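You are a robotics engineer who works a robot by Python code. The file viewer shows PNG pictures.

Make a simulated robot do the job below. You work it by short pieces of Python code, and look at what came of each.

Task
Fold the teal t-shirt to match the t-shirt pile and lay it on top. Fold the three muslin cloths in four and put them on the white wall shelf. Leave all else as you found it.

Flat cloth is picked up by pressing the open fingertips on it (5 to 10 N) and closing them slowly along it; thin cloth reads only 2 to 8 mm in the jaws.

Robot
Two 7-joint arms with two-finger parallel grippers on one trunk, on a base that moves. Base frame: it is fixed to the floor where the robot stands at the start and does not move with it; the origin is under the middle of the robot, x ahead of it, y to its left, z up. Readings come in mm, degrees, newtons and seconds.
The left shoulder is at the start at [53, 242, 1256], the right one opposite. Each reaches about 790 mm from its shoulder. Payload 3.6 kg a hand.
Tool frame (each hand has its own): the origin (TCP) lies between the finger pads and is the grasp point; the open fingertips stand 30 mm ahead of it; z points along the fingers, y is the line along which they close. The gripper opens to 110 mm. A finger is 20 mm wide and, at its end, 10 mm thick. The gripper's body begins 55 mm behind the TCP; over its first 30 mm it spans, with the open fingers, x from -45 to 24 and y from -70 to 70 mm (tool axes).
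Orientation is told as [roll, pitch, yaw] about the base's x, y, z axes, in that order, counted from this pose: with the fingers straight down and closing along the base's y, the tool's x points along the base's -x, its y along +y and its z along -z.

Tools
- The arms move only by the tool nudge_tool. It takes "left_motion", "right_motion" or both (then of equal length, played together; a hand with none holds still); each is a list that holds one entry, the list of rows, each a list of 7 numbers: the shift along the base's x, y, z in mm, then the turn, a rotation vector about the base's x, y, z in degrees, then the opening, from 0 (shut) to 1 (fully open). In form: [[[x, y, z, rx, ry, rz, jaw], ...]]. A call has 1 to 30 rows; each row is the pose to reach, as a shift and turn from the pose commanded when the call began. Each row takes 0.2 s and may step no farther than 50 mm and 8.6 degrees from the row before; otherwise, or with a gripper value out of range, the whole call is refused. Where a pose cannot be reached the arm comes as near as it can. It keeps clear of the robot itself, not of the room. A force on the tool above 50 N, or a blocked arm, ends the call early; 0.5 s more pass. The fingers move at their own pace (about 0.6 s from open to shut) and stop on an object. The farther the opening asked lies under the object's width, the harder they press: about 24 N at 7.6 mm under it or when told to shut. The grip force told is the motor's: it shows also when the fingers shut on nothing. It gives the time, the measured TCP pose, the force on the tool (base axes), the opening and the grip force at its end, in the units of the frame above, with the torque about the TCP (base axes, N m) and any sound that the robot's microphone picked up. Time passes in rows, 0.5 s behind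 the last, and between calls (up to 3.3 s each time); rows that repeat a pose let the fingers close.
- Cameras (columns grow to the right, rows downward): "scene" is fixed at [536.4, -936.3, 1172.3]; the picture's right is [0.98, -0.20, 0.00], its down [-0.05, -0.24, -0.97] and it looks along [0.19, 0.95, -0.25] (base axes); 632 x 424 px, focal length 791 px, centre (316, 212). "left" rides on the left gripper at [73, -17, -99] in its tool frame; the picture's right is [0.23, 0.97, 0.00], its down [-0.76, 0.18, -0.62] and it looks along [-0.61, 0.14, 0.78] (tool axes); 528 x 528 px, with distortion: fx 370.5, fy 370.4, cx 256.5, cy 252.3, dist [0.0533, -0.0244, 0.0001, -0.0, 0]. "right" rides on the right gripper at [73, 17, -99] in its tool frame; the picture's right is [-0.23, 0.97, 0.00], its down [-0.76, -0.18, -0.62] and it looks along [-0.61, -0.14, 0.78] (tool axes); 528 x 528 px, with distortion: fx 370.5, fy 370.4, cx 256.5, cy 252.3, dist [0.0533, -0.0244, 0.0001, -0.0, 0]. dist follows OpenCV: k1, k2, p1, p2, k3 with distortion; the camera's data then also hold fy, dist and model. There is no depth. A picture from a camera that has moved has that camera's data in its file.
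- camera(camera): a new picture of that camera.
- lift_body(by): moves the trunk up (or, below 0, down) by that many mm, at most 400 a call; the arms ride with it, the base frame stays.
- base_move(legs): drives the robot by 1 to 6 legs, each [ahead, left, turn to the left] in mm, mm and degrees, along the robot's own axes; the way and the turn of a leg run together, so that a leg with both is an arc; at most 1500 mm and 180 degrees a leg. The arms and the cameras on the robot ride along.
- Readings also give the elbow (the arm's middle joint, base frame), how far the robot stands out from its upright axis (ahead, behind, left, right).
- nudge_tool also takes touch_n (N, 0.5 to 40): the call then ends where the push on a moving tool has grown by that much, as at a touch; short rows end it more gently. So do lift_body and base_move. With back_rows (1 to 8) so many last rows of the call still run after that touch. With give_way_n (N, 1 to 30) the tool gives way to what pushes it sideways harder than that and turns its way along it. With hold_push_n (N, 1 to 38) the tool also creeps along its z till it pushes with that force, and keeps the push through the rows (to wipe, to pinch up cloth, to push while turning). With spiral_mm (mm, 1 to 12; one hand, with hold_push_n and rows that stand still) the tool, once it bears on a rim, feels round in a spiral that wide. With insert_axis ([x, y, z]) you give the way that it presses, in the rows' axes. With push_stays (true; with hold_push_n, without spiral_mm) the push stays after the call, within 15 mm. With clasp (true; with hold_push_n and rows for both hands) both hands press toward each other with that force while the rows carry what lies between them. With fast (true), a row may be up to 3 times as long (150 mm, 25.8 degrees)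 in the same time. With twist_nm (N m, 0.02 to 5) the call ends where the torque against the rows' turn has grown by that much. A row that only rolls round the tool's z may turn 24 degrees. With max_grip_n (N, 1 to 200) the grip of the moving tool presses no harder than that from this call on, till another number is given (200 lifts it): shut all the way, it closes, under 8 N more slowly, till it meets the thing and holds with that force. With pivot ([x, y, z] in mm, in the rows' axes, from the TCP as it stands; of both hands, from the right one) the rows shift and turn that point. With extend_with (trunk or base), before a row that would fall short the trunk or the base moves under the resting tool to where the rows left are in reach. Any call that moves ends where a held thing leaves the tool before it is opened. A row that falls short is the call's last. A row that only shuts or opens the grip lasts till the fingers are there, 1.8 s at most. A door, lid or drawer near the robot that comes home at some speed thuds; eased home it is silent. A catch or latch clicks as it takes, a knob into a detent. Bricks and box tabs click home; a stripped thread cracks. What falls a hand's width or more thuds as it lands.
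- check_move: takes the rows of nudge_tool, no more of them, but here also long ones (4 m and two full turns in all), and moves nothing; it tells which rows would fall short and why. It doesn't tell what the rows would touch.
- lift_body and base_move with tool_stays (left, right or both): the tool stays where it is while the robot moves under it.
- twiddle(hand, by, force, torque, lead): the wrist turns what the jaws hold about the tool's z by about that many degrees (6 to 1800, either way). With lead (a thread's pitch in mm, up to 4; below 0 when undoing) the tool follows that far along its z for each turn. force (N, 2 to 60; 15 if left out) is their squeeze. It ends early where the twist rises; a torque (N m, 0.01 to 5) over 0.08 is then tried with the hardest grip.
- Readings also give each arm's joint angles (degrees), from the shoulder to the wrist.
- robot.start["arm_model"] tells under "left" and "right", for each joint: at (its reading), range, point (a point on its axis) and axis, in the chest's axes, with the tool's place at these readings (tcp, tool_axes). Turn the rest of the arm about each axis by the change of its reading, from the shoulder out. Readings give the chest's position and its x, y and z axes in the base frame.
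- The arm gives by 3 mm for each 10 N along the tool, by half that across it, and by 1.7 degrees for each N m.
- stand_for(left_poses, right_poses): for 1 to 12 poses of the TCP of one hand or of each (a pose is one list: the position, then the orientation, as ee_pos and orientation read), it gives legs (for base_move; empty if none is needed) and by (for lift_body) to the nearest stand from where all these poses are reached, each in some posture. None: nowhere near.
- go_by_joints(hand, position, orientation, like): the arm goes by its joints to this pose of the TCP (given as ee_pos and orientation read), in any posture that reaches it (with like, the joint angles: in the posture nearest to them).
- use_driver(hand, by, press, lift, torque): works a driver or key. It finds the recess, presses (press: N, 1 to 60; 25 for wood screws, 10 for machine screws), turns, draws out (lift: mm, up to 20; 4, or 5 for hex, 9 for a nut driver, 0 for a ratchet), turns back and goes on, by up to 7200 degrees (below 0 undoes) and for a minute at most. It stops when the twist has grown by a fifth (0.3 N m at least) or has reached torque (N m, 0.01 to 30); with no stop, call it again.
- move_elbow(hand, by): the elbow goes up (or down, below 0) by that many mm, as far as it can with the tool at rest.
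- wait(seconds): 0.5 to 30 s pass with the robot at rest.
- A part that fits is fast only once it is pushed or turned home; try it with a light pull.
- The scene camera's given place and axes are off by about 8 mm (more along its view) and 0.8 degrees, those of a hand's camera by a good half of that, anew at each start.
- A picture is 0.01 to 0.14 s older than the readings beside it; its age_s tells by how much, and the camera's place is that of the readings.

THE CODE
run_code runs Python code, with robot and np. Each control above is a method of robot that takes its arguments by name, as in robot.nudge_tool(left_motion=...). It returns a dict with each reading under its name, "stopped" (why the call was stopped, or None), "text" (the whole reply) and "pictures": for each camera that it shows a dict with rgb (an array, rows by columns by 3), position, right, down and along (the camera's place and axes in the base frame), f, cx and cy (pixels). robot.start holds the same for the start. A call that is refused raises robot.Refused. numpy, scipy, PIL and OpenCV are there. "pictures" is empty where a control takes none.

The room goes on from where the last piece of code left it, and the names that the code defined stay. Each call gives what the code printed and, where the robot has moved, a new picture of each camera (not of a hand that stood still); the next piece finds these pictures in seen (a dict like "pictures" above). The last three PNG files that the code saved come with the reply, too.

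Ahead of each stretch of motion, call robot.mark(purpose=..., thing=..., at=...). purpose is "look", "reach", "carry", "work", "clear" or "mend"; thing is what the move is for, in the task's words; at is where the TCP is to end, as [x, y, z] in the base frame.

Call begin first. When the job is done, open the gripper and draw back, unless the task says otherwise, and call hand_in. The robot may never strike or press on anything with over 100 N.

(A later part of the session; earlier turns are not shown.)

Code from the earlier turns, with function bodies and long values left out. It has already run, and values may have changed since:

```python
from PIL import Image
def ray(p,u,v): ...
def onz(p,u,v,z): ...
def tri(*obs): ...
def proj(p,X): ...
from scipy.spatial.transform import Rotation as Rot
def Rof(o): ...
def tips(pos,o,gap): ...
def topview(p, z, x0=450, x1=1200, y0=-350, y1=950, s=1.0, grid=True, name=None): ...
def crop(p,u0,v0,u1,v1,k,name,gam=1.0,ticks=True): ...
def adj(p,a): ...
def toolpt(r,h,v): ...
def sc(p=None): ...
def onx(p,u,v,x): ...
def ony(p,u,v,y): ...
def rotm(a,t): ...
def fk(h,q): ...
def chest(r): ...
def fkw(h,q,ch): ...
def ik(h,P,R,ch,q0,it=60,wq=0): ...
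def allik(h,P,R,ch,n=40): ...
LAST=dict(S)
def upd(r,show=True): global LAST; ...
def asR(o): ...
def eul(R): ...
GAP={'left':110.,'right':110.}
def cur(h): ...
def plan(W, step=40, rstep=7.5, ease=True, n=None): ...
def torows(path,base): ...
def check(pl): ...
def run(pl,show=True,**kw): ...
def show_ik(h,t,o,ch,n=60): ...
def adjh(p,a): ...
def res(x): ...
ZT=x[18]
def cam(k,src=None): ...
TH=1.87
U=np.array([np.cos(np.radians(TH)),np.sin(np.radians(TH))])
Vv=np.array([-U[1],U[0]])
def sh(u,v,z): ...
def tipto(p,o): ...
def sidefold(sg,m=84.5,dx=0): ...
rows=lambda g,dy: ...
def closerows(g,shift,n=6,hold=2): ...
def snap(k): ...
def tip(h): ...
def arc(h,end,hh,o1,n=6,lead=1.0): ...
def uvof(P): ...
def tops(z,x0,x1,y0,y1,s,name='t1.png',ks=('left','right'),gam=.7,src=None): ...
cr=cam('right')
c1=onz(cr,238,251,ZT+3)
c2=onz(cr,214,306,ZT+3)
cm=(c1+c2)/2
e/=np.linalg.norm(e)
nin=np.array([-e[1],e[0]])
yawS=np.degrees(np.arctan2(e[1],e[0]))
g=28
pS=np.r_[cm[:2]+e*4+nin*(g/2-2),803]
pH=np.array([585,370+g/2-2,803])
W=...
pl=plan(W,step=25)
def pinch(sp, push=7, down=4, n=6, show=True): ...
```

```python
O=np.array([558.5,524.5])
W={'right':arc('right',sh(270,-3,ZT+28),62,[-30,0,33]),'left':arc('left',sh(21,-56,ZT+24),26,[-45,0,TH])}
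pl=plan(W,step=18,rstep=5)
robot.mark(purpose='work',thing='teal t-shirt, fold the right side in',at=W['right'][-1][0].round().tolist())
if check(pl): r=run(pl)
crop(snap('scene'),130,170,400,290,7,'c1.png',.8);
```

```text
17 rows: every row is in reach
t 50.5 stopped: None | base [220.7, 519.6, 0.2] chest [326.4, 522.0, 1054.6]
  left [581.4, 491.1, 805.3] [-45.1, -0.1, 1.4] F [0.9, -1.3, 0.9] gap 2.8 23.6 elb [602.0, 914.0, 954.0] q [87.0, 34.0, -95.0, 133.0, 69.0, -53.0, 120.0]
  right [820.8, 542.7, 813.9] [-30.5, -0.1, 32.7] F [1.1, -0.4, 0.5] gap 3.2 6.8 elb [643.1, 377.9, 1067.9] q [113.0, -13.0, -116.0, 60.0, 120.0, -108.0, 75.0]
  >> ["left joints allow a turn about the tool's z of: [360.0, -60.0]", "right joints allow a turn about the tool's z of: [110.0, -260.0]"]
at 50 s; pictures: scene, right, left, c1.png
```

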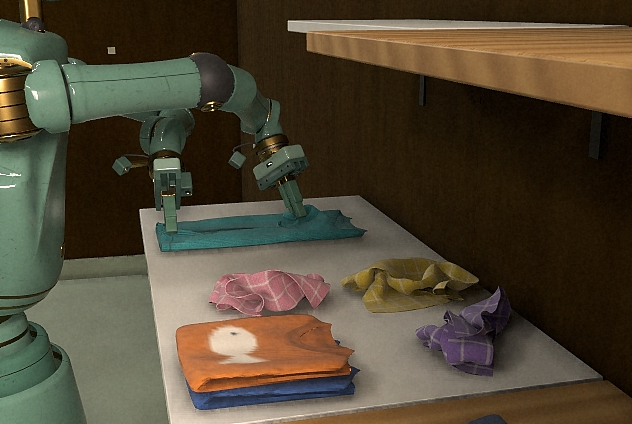

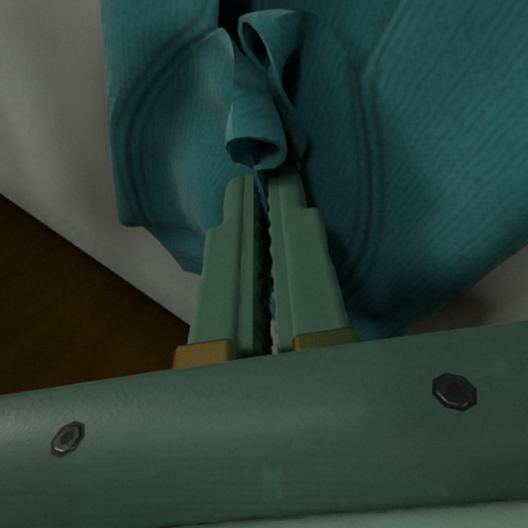

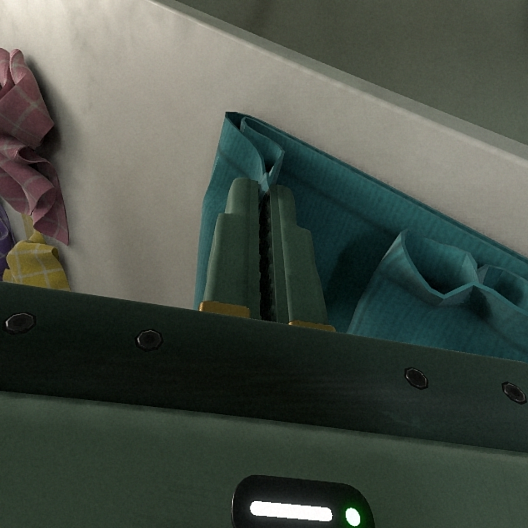

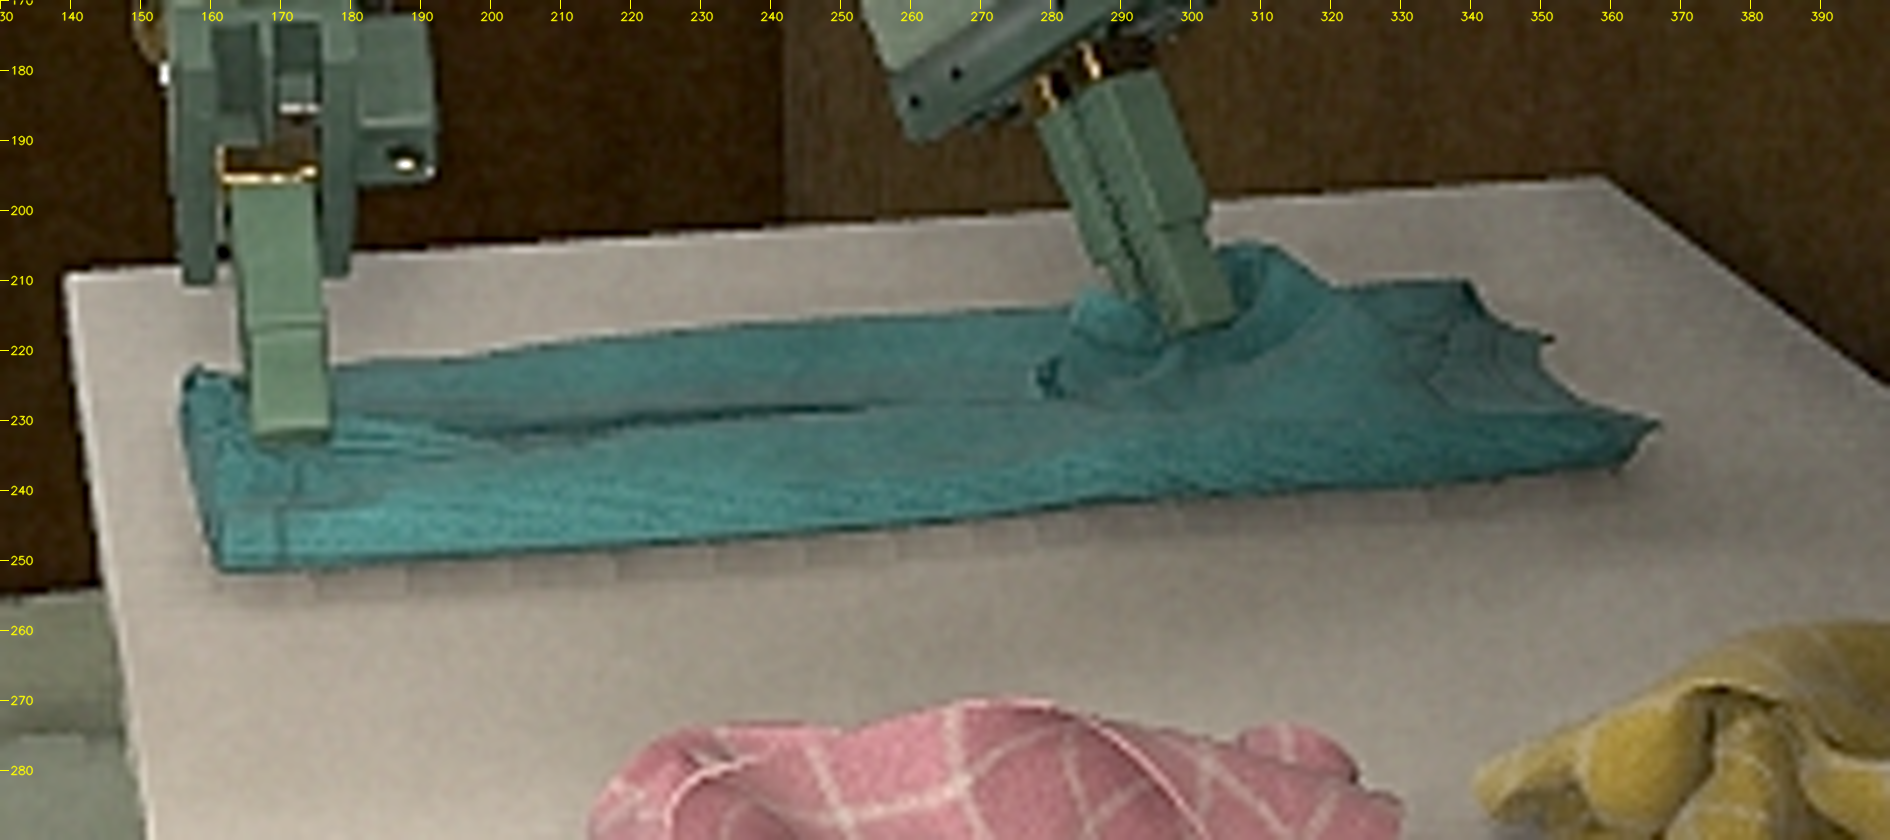

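```python
s_=cam('scene')
for px in[(162,251.5),(230,246.5),(290,241),(362,236)]:print('S',uvof(onz(s_,*px,ZT+3)))
for px in[(225,112),(203,200),(196,290)]:print('L',uvof(onz(cam('left'),*px,ZT+7)))
for px in[(527,238),(410,330),(101,10),(118,220)]:print('R',uvof(onz(cam('right'),*px,ZT+7)))
```

```text
S [  1. -89.]
S [122. -90.]
S [235. -84.]
S [373. -86.]
L [  2. -98.]
L [  52. -104.]
L [117. -99.]
R [245.  74.]
R [312.  77.]
R [252. -94.]
R [380. -97.]
at 50 s; pictures: none, as the robot has not moved
```

```python
def ori(yaw,rx=0,ry=0):  # yaw first, then lean about the base's x and y
    return Rot.from_euler('y',ry,degrees=True).as_matrix()@Rot.from_euler('x',rx,degrees=True).as_matrix()@Rof([0,0,yaw])
robot.mark(purpose='clear',thing='teal t-shirt',at=[585,575,880])
pL,RL,_=cur('left');pR,RR,_=cur('right');dl=np.r_[Vv,0];dr=np.array([-.53,.85,0])
oL=ori(-90+TH,-10);oR=ori(90+TH,10)
Wa={'left':[(pL+dl*4+[0,0,6],None,24)],'right':[(pR+dr*4+[0,0,4],None,24)]}
W={'left':Wa['left']+[(pL+dl*36+[0,0,6],[-38,0,TH],24),(pL+dl*75+[0,0,50],ori(-25,-25),36),([585,620,885],ori(-60,-15),42),(tipto(sh(17,58,ZT+85),oL),oL,42)],
   'right':Wa['right']+[(pR+dr*34+[0,0,4],[-22,0,33],24),(pR+dr*30+[-25,-15,50],[-10,-5,42],36),([700,455,885],ori(70,5),42),(tipto(sh(17,-85,ZT+85),oR),oR,42)]}
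pa=plan(Wa,n=3,ease=False);pb=plan(W,step=28,rstep=7)
pl={h:pa[h]+pb[h][1:] for h in W}
if check(pl): r=run(pl)
crop(snap('scene'),130,170,400,290,7,'c1.png',.8);
```

```text
19 rows: every row is in reach
t 54.6 stopped: None | base [220.7, 519.7, 0.2] chest [325.7, 521.8, 1056.1]
  left [572.9, 587.8, 877.3] [-0.6, -9.7, -87.8] F [0.2, -0.4, 0.3] gap 43.0 0.2 elb [620.1, 904.0, 1093.1] q [116.0, 32.0, -95.0, 138.0, 119.0, -89.0, 44.0]
  right [577.3, 434.5, 876.9] [-0.3, -9.6, 92.1] F [-0.4, 0.0, 0.2] gap 40.2 0.0 elb [610.0, 114.9, 1074.9] q [112.0, 37.0, -92.0, 140.0, 120.0, -94.0, 39.0]
  >> ["left joints allow a turn about the tool's z of: [260.0, -200.0]", "right joints allow a turn about the tool's z of: [190.0, -250.0]"]
at 55 s; pictures: scene, right, left, c1.png
```

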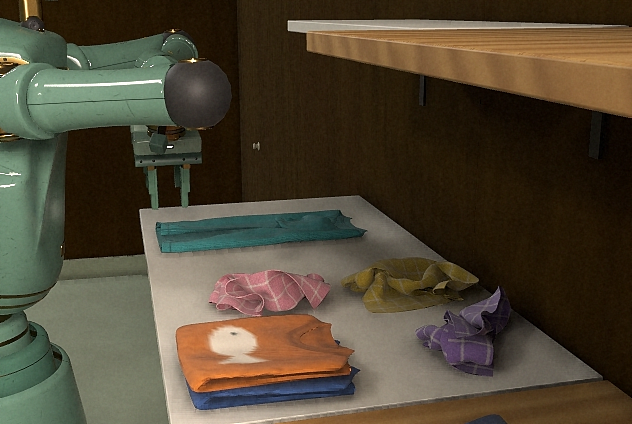

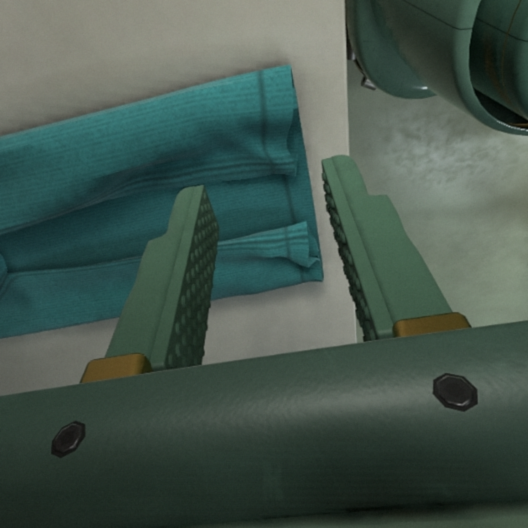

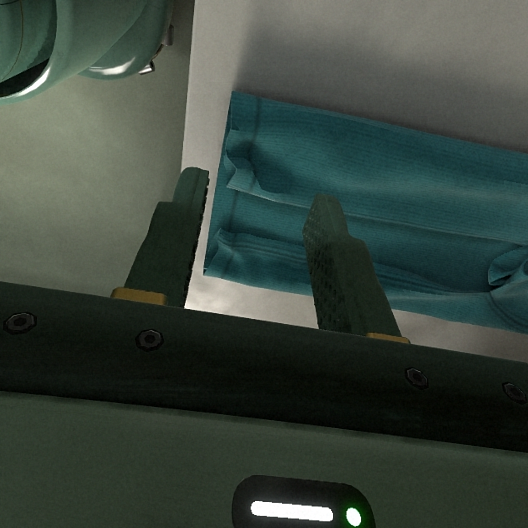

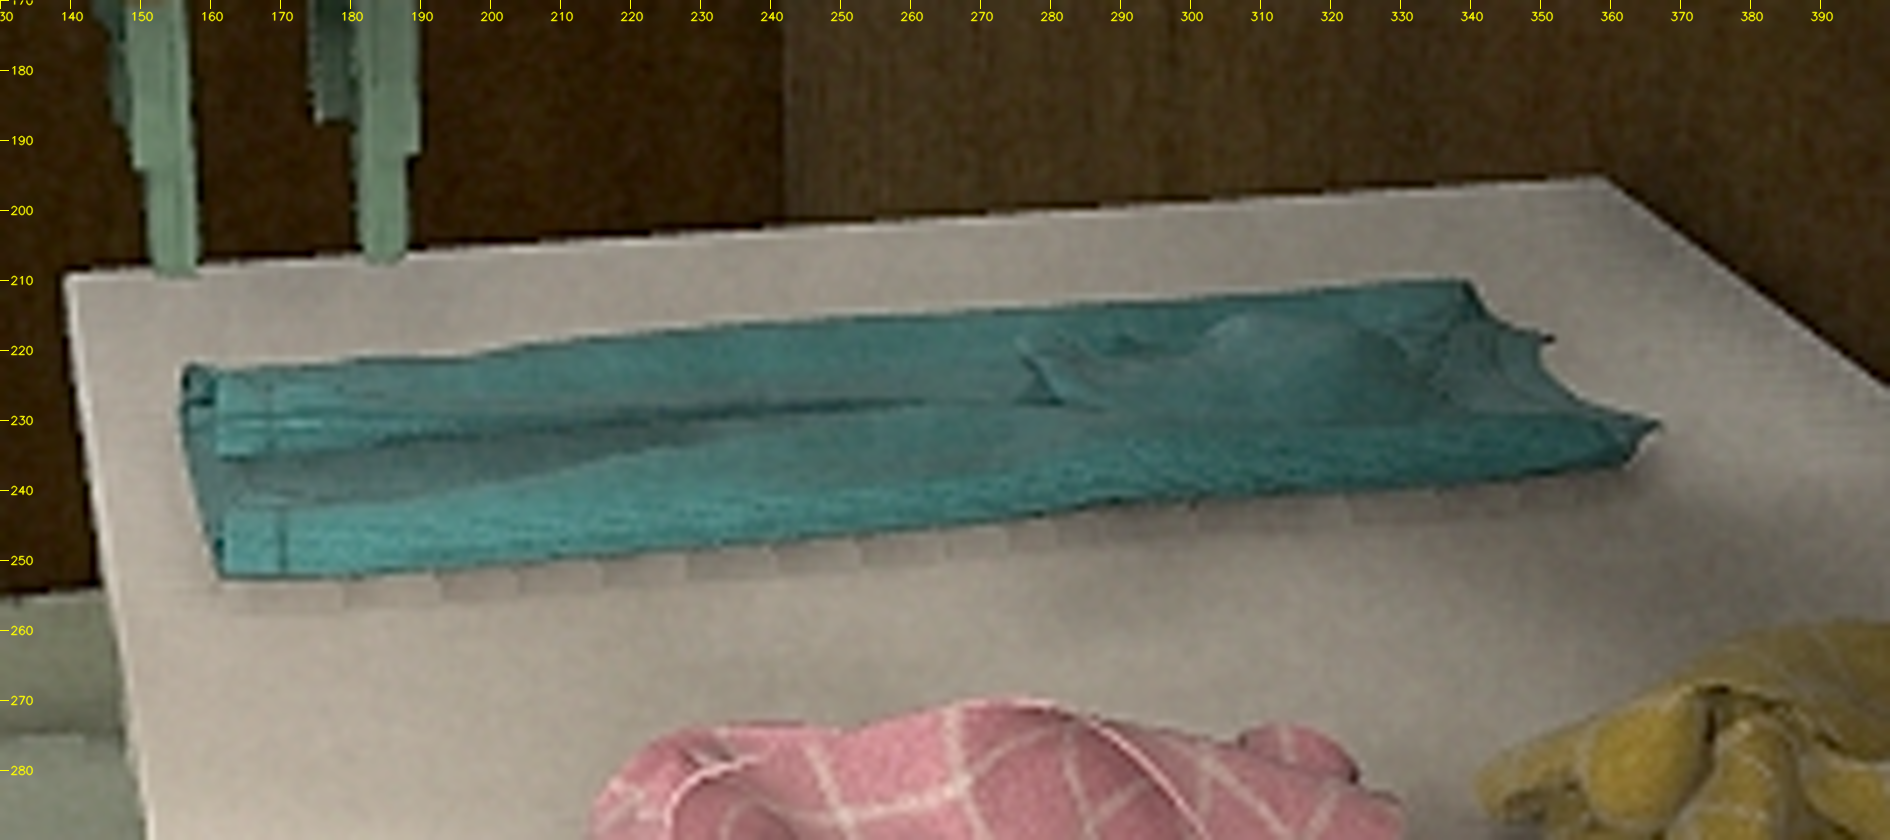

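```python
tops(ZT+6,520,800,390,640,3.2)
cl,cr=cam('left'),cam('right')
print('L corner',tri((cl,233,91),(cr,323,281)),'R corner',tri((cl,203.5,274),(cr,290,65.5)))
print('flapL tip',tri((cl,226,186),(cr,307,222)),'flapR tip',tri((cl,219,229),(cr,299,171)))
```

```text
L corner (array([555. , 591. , 776.5]), [0.3, 0.3]) R corner (array([561.9, 427.5, 770.4]), [1.1, 1.1])
flapL tip (array([562.5, 527.6, 773.2]), [1.0, 1.0]) flapR tip (array([564.3, 486.4, 772.2]), [1.8, 1.8])
at 55 s; pictures: t1.png
```

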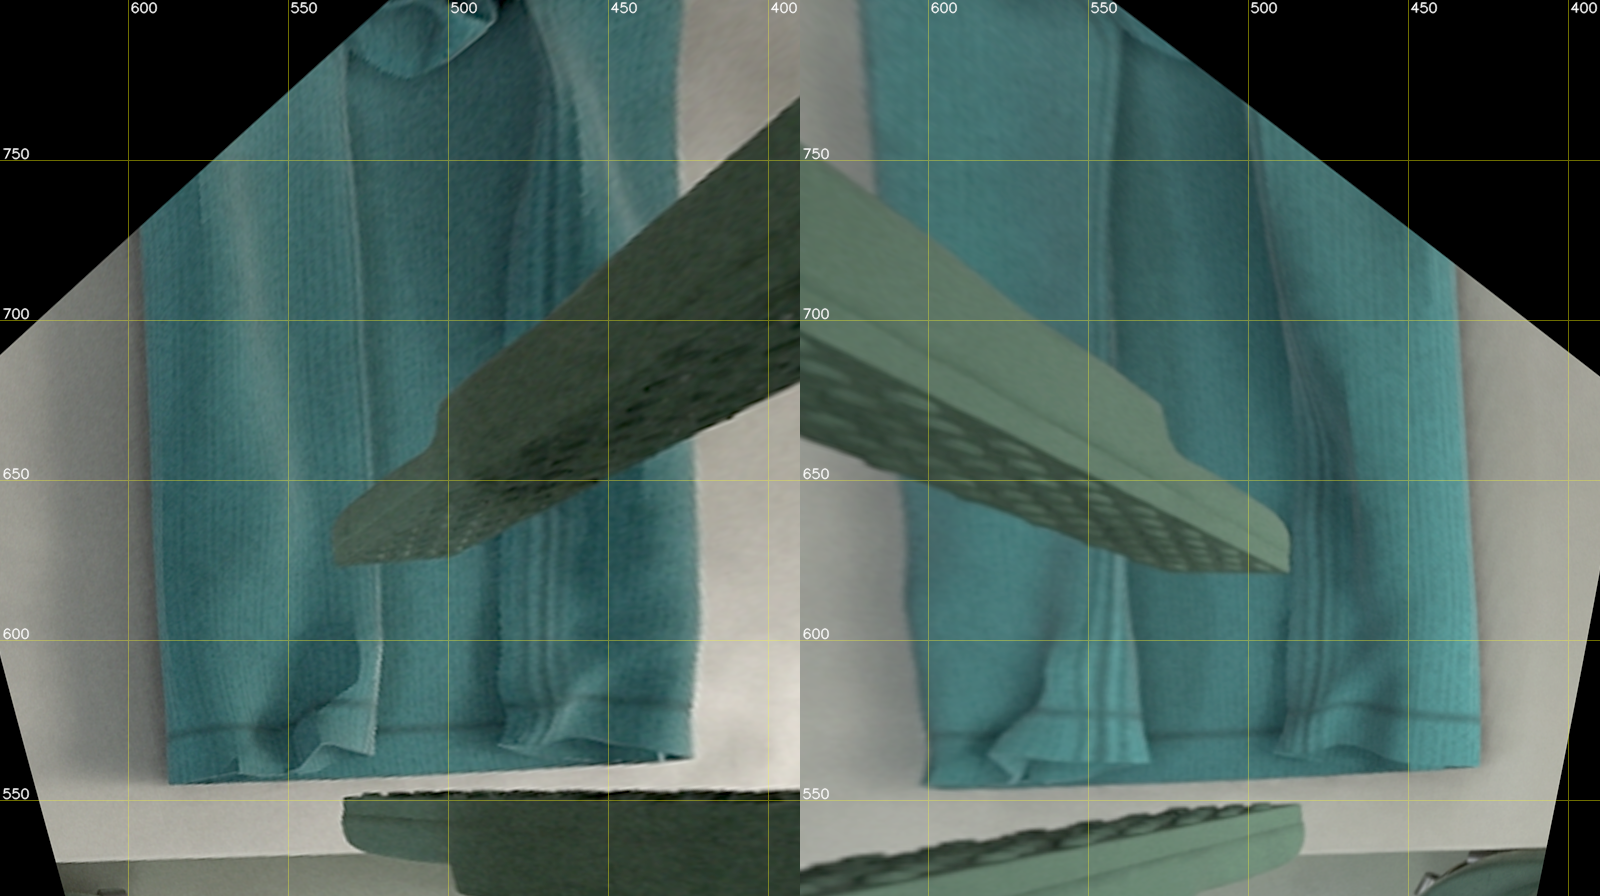

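```python
g=38
robot.mark(purpose='reach',thing='teal t-shirt, hem',at=[572,573,798])
pl=plan({'left':[(tipto([572,569,ZT+35],oL),oL,g),(tipto([572,568,ZT+15],oL),oL,g)],'right':[(tipto([577,448,ZT+35],oR),oR,g),(tipto([577,449,ZT+15],oR),oR,g)]},step=25)
if check(pl):
    r=run(pl,show=False)
    if not r['stopped']: r=pinch({'left':(U*16,[0,0]),'right':(U*16,[0,0])},down=5)
crop(snap('scene'),130,170,400,290,7,'c1.png',.8);
```

```text
5 rows: every row is in reach
press {'left': ([572.5, 571.7, 794.9], [-0.1, 0.5, 5.5]), 'right': ([577.6, 445.1, 797.6], [0.0, -0.4, 5.0])}
t 64.0 stopped: None | base [220.7, 519.6, 0.2] chest [324.6, 521.9, 1055.9]
  left [587.2, 572.2, 795.0] [-0.1, -10.4, -88.3] F [-0.8, 0.2, 6.7] gap 3.8 24.2 elb [629.0, 889.0, 1028.0] q [103.0, 29.0, -102.0, 132.0, 100.0, -86.0, 42.0]
  right [592.4, 445.7, 797.7] [-0.5, -10.3, 91.8] F [-2.6, 0.2, 7.0] gap 8.0 5.2 elb [612.9, 123.9, 1008.0] q [98.0, 36.0, -97.0, 134.0, 102.0, -91.0, 36.0]
  >> ["left joints allow a turn about the tool's z of: [220.0, -130.0]", "right joints allow a turn about the tool's z of: [140.0, -210.0]"]
at 64 s; pictures: scene, right, left, c1.png
```

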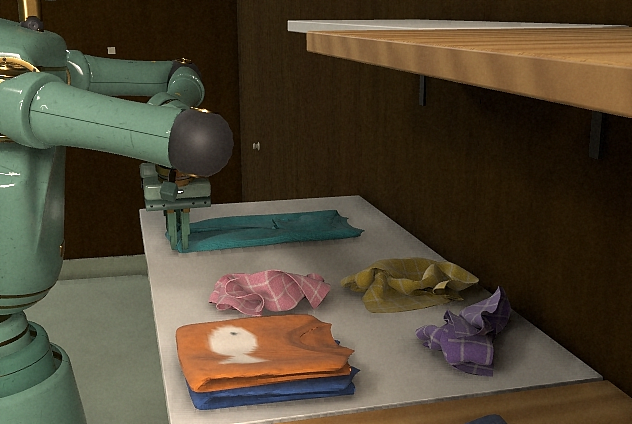

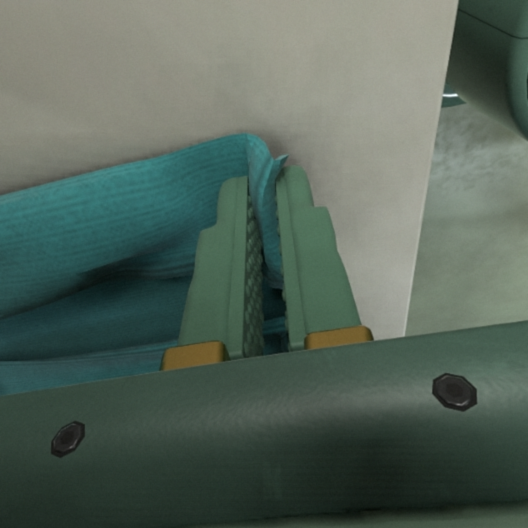

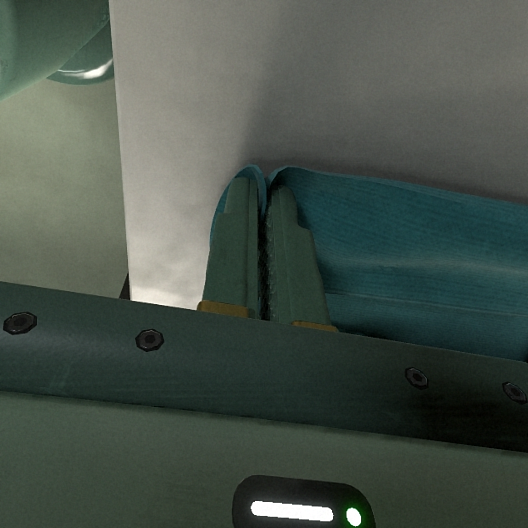

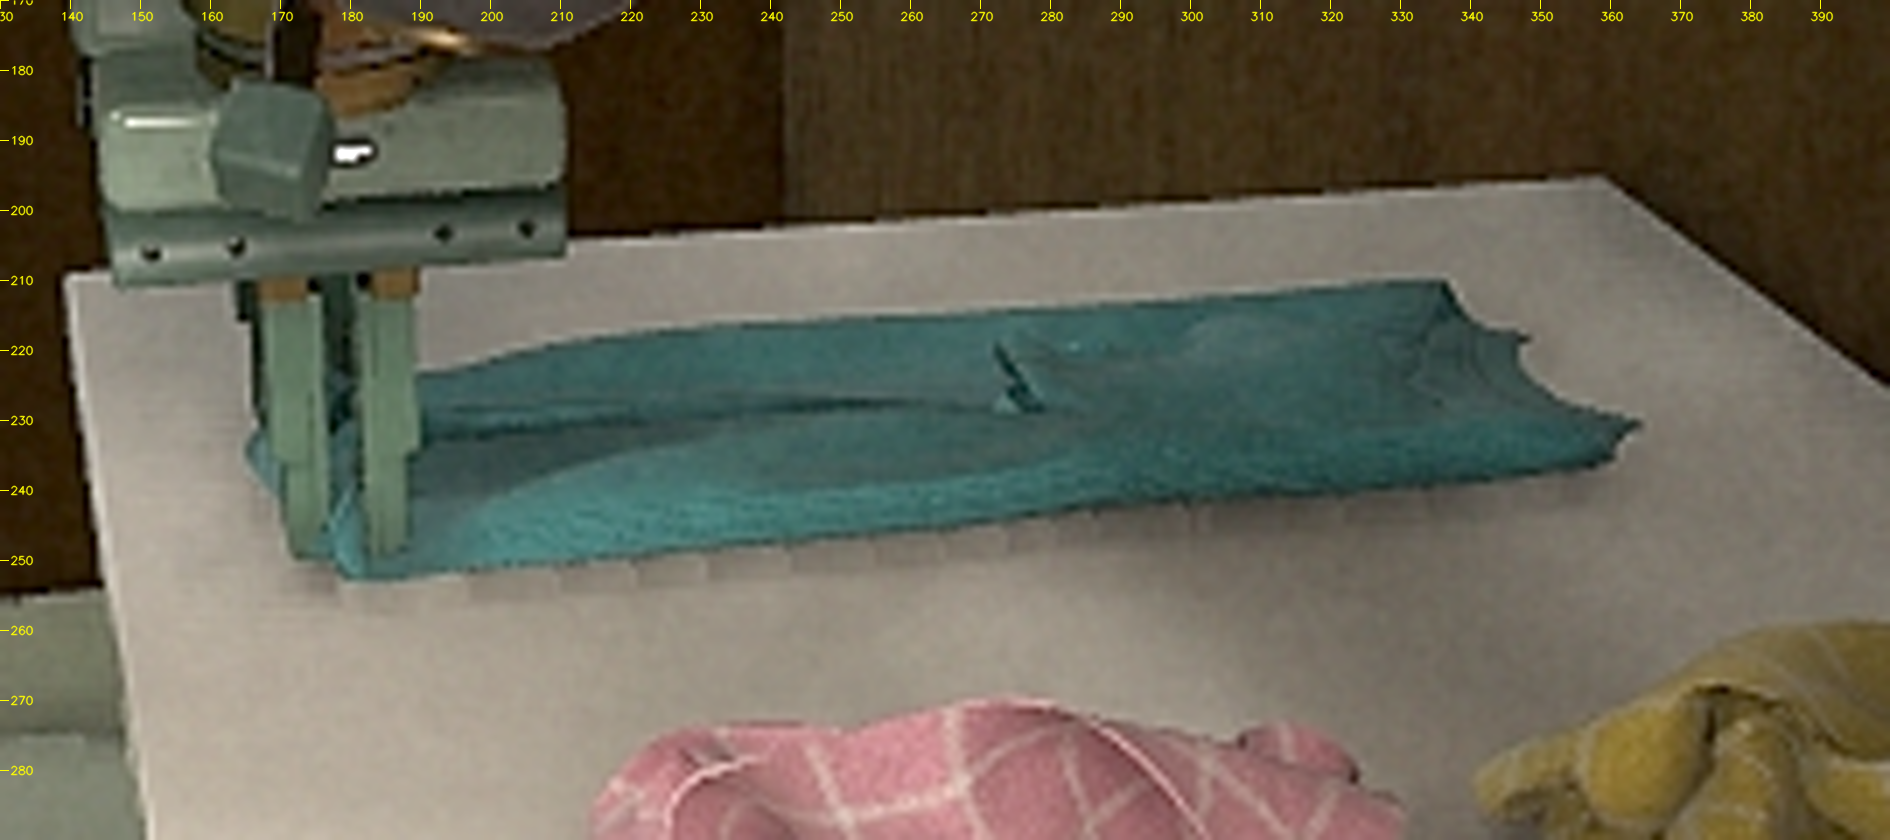

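```python
O=np.array([552.5,524.5])
vL,vR=uvof(tip('left'))[1],uvof(tip('right'))[1];print(uvof(tip('left')),uvof(tip('right')))
def both(u,h,pit,dv=0,g=None):
    a=ori(-90+TH,-10,pit);b=ori(90+TH,10,pit)
    return (tipto(sh(u,vL+dv,ZT+h),a),a,g),(tipto(sh(u,vR+dv,ZT+h),b),b,g)
def mk(ws): return {'left':[w[0] for w in ws],'right':[w[1] for w in ws]}
robot.mark(purpose='work',thing='teal t-shirt, fold the hem up to the collar',at=both(345,32,0,7)[0][0].round().tolist())
pl=plan(mk([both(48,40,0),both(80,92,-8,1),both(125,122,-20,3)]),step=22)
if check(pl):
    r=run(pl)
    if not r['stopped']: r=upd(robot.base_move(legs=[[70,0,0]]))
crop(snap('scene'),130,130,400,290,7,'c1.png',.8);
```

```text
[36. 41.] [ 38. -75.]
9 rows: every row is in reach
t 66.4 stopped: None | base [220.7, 519.6, 0.2] chest [325.6, 521.9, 1056.1]
  left [667.6, 577.6, 909.3] [19.8, -10.1, -91.6] F [0.3, 0.1, 0.1] gap 3.5 24.2 elb [619.1, 899.0, 1113.0] q [120.0, 31.0, -95.0, 131.0, 106.0, -92.0, 40.0]
  right [671.0, 451.9, 910.5] [-20.2, -8.5, 95.2] F [-1.4, -0.4, -0.6] gap 7.2 3.7 elb [617.2, 129.9, 1089.8] q [115.0, 34.0, -90.0, 132.0, 107.0, -98.0, 36.0]
  >> ["left joints allow a turn about the tool's z of: [220.0, -140.0]", "right joints allow a turn about the tool's z of: [140.0, -230.0]"]
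t 68.0 stopped: None | base [292.6, 522.8, 0.3] chest [397.2, 522.0, 1055.9]
  left [738.4, 578.3, 909.4] [19.7, -10.1, -91.6] F [0.5, 0.0, 0.1] gap 3.5 23.9 elb [690.0, 898.9, 1113.0] q [120.0, 31.0, -95.0, 131.0, 106.0, -92.0, 40.0]
  right [742.3, 452.1, 910.2] [-20.2, -8.5, 95.2] F [-1.0, -0.5, -0.7] gap 7.2 3.9 elb [688.9, 131.2, 1090.0] q [115.0, 34.0, -90.0, 132.0, 107.0, -98.0, 36.0]
at 68 s; pictures: scene, right, left, c1.png
```

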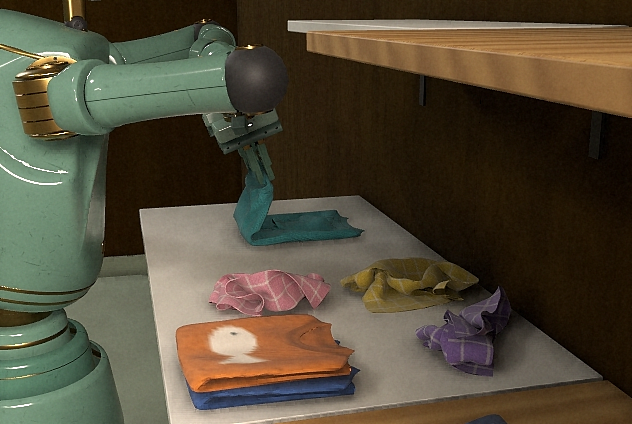

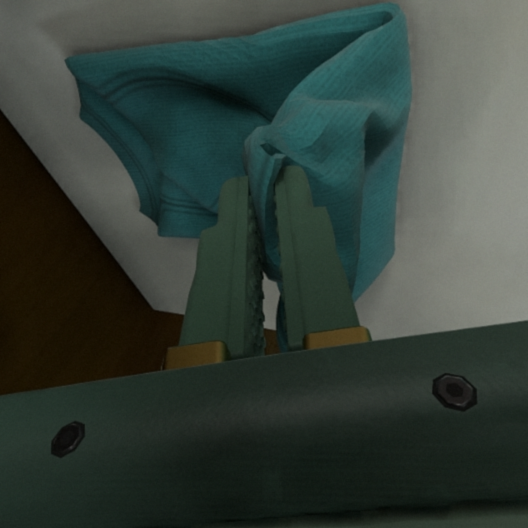

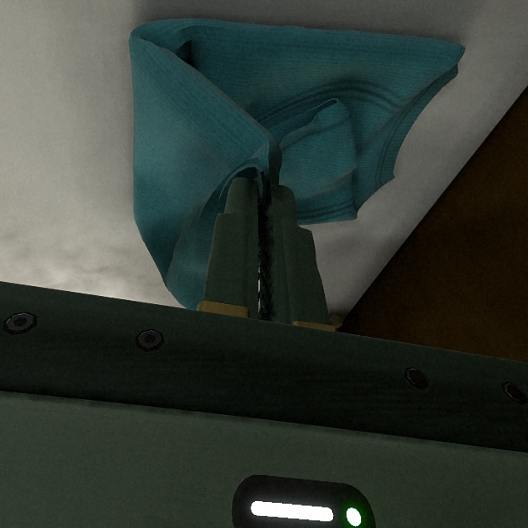

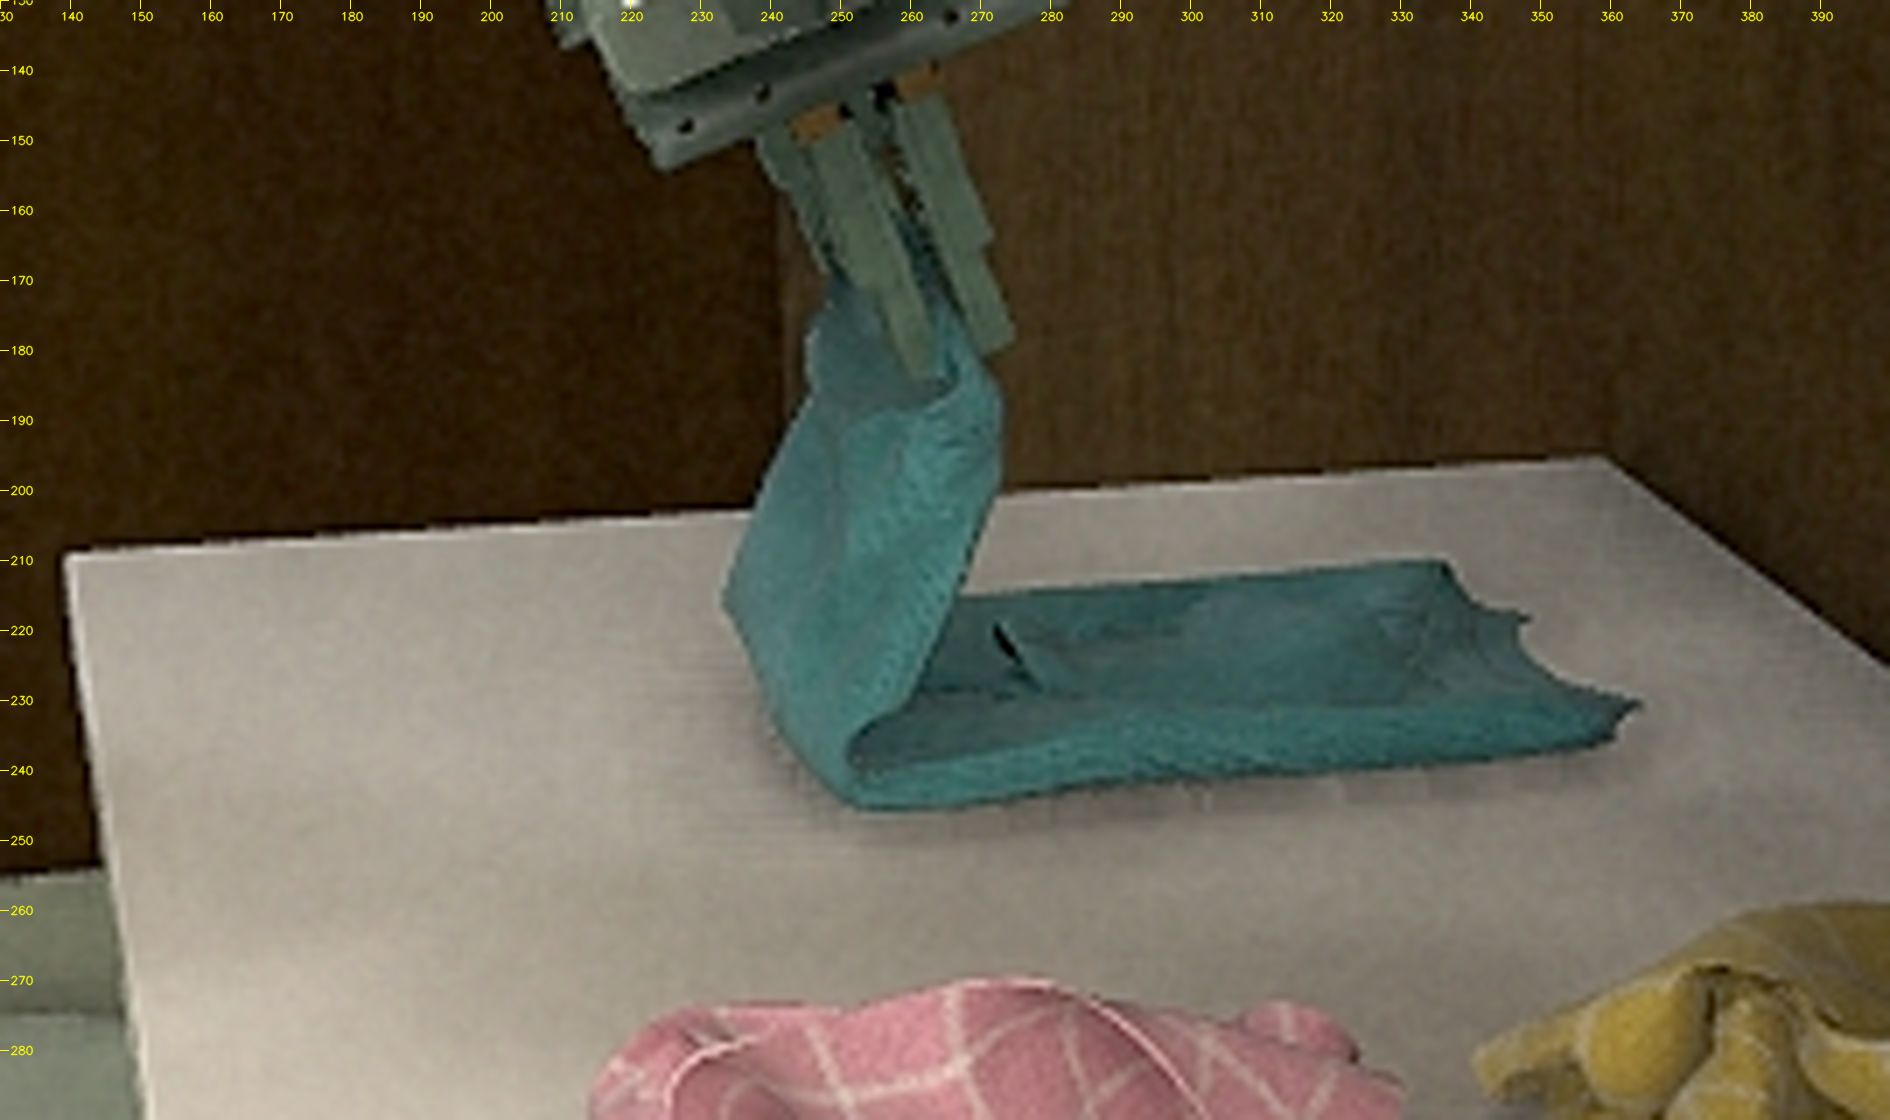

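```python
def linkclear(r=None):
    r=r or LAST;out={}
    for h in('left','right'):
        p,R,pts=fkw(h,r[h+'_joint angles'],chest(r));seg=np.r_[np.linspace(pts[1],pts[3],8),np.linspace(pts[3],pts[5],12),np.linspace(pts[5],p-55*R[:,2],6)]
        out[h]=round(float(shelfd(seg).min()-52))
    return out
def shelfd(P):
    c,s=np.cos(np.radians(1.8)),np.sin(np.radians(1.8));Q=np.c_[c*P[:,0]+s*P[:,1],-s*P[:,0]+c*P[:,1],P[:,2]]
    lo=np.array([803,-1200,1143]);hi=np.array([1050,405,1165])
    return np.linalg.norm(np.maximum(np.maximum(lo-Q,Q-hi),0),axis=1)
pl=plan(mk([both(250,108,-28,5),both(300,78,-22,6),both(332,52,-10,7),both(345,33,0,7)]),step=20,rstep=5)
if check(pl): r=run(pl)
print(linkclear())
crop(snap('scene'),200,150,420,290,8,'c1.png',.8);
```

```text
12 rows: every row is in reach
t 71.0 stopped: None | base [292.4, 522.8, 0.3] chest [396.7, 522.0, 1056.0]
  left [895.0, 588.2, 825.6] [-0.1, -10.0, -87.9] F [-0.1, -0.4, 0.2] gap 3.5 23.7 elb [716.0, 848.0, 1035.9] q [104.0, 21.0, -93.0, 79.0, 121.0, -92.0, -4.0]
  right [898.8, 463.0, 824.9] [-0.4, -10.0, 91.6] F [-0.6, -0.1, 0.3] gap 7.2 3.9 elb [718.2, 203.1, 1021.0] q [101.0, 20.0, -88.0, 77.0, 119.0, -96.0, -5.0]
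  >> ["left joints allow a turn about the tool's z of: [180.0, -210.0]", "right joints allow a turn about the tool's z of: [210.0, -180.0]"]
{'left': 176, 'right': 73}
at 71 s; pictures: scene, right, left, c1.png
```

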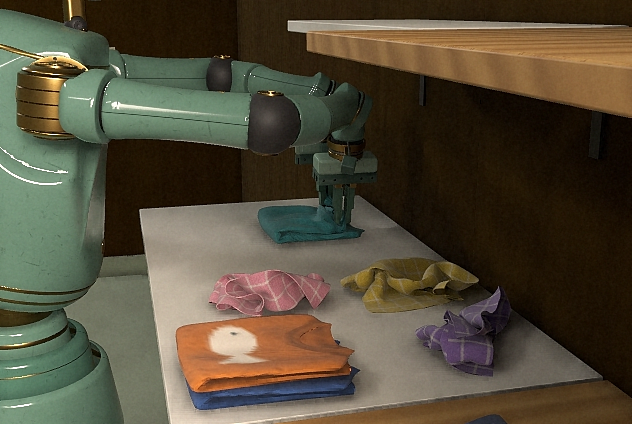

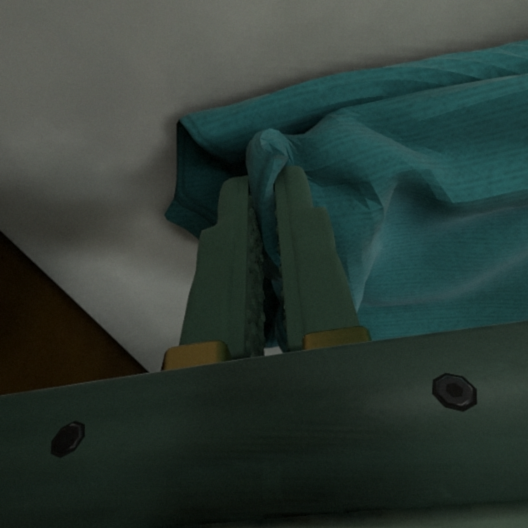

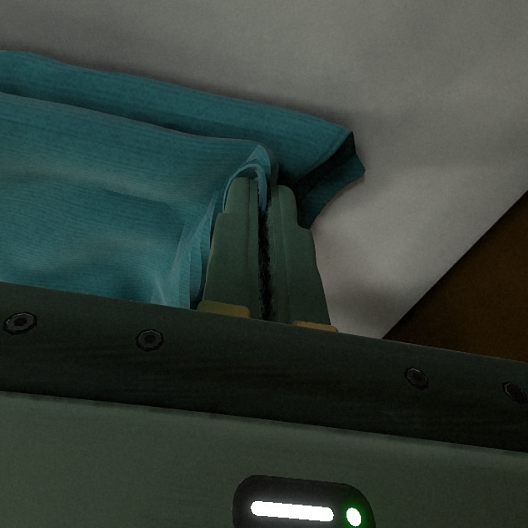

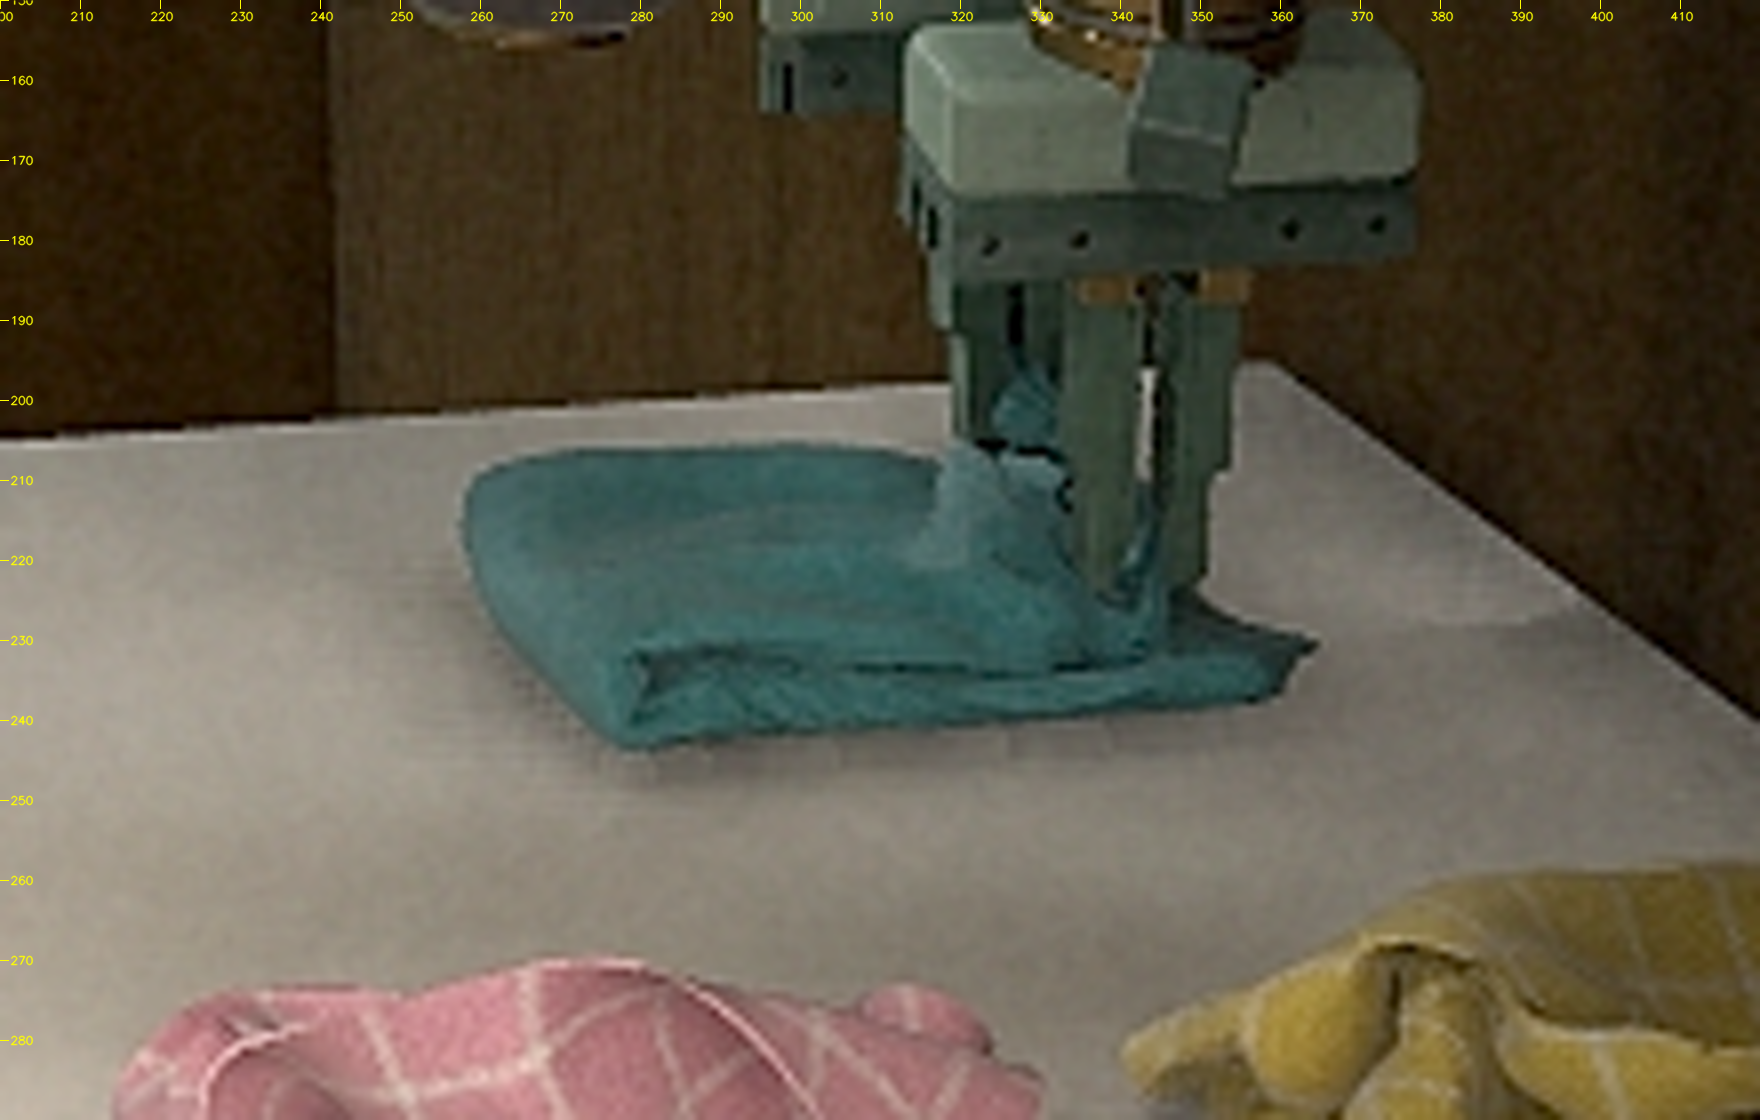

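```python
s_=cam('scene');print([onz(s_,*p,ZT+z).round() for p,z in[((277,243),3),((274,240),8),((364.5,230.5),3),((359,236.5),3)]])
robot.mark(purpose='clear',thing='teal t-shirt',at=[760,640,910])
w=[both(347,33,0,7,28),both(385,29,0,7,28),both(402,32,0,7,28),both(395,70,-12,7,28)]
W=mk(w)
W['left']+=[([800,620,905],ori(-45,-5,-10),80)];W['right']+=[([760,330,895],ori(60,5,-15),45)]
pa=plan(mk(w[:1]),n=3,ease=False);pb=plan(W,step=26,rstep=7)
pl={h:pa[h]+pb[h][1:] for h in W}
if check(pl): r=run(pl)
print(linkclear())
crop(snap('scene'),200,150,420,290,8,'c1.png',.8);
```

```text
[array([770., 441., 766.]), array([765., 445., 771.]), array([949., 487., 766.]), array([928., 449., 766.])]
17 rows: every row is in reach
t 75.1 stopped: None | base [292.4, 522.8, 0.3] chest [396.4, 522.0, 1056.3]
  left [800.3, 620.4, 905.0] [3.4, -10.4, -46.0] F [-0.1, 0.0, 0.0] gap 81.0 0.2 elb [678.9, 910.0, 1129.9] q [125.0, 33.0, -103.0, 114.0, 120.0, -88.0, 60.0]
  right [760.0, 329.8, 895.8] [-10.6, -11.5, 62.0] F [-0.8, -0.1, -0.1] gap 44.5 0.1 elb [614.9, 40.0, 1081.0] q [116.0, 56.0, -94.0, 132.0, 112.0, -97.0, 46.0]
  >> ["left joints allow a turn about the tool's z of: [270.0, -140.0]", "right joints allow a turn about the tool's z of: [130.0, -250.0]"]
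{'left': 162, 'right': 52}
at 75 s; pictures: scene, right, left, c1.png
```

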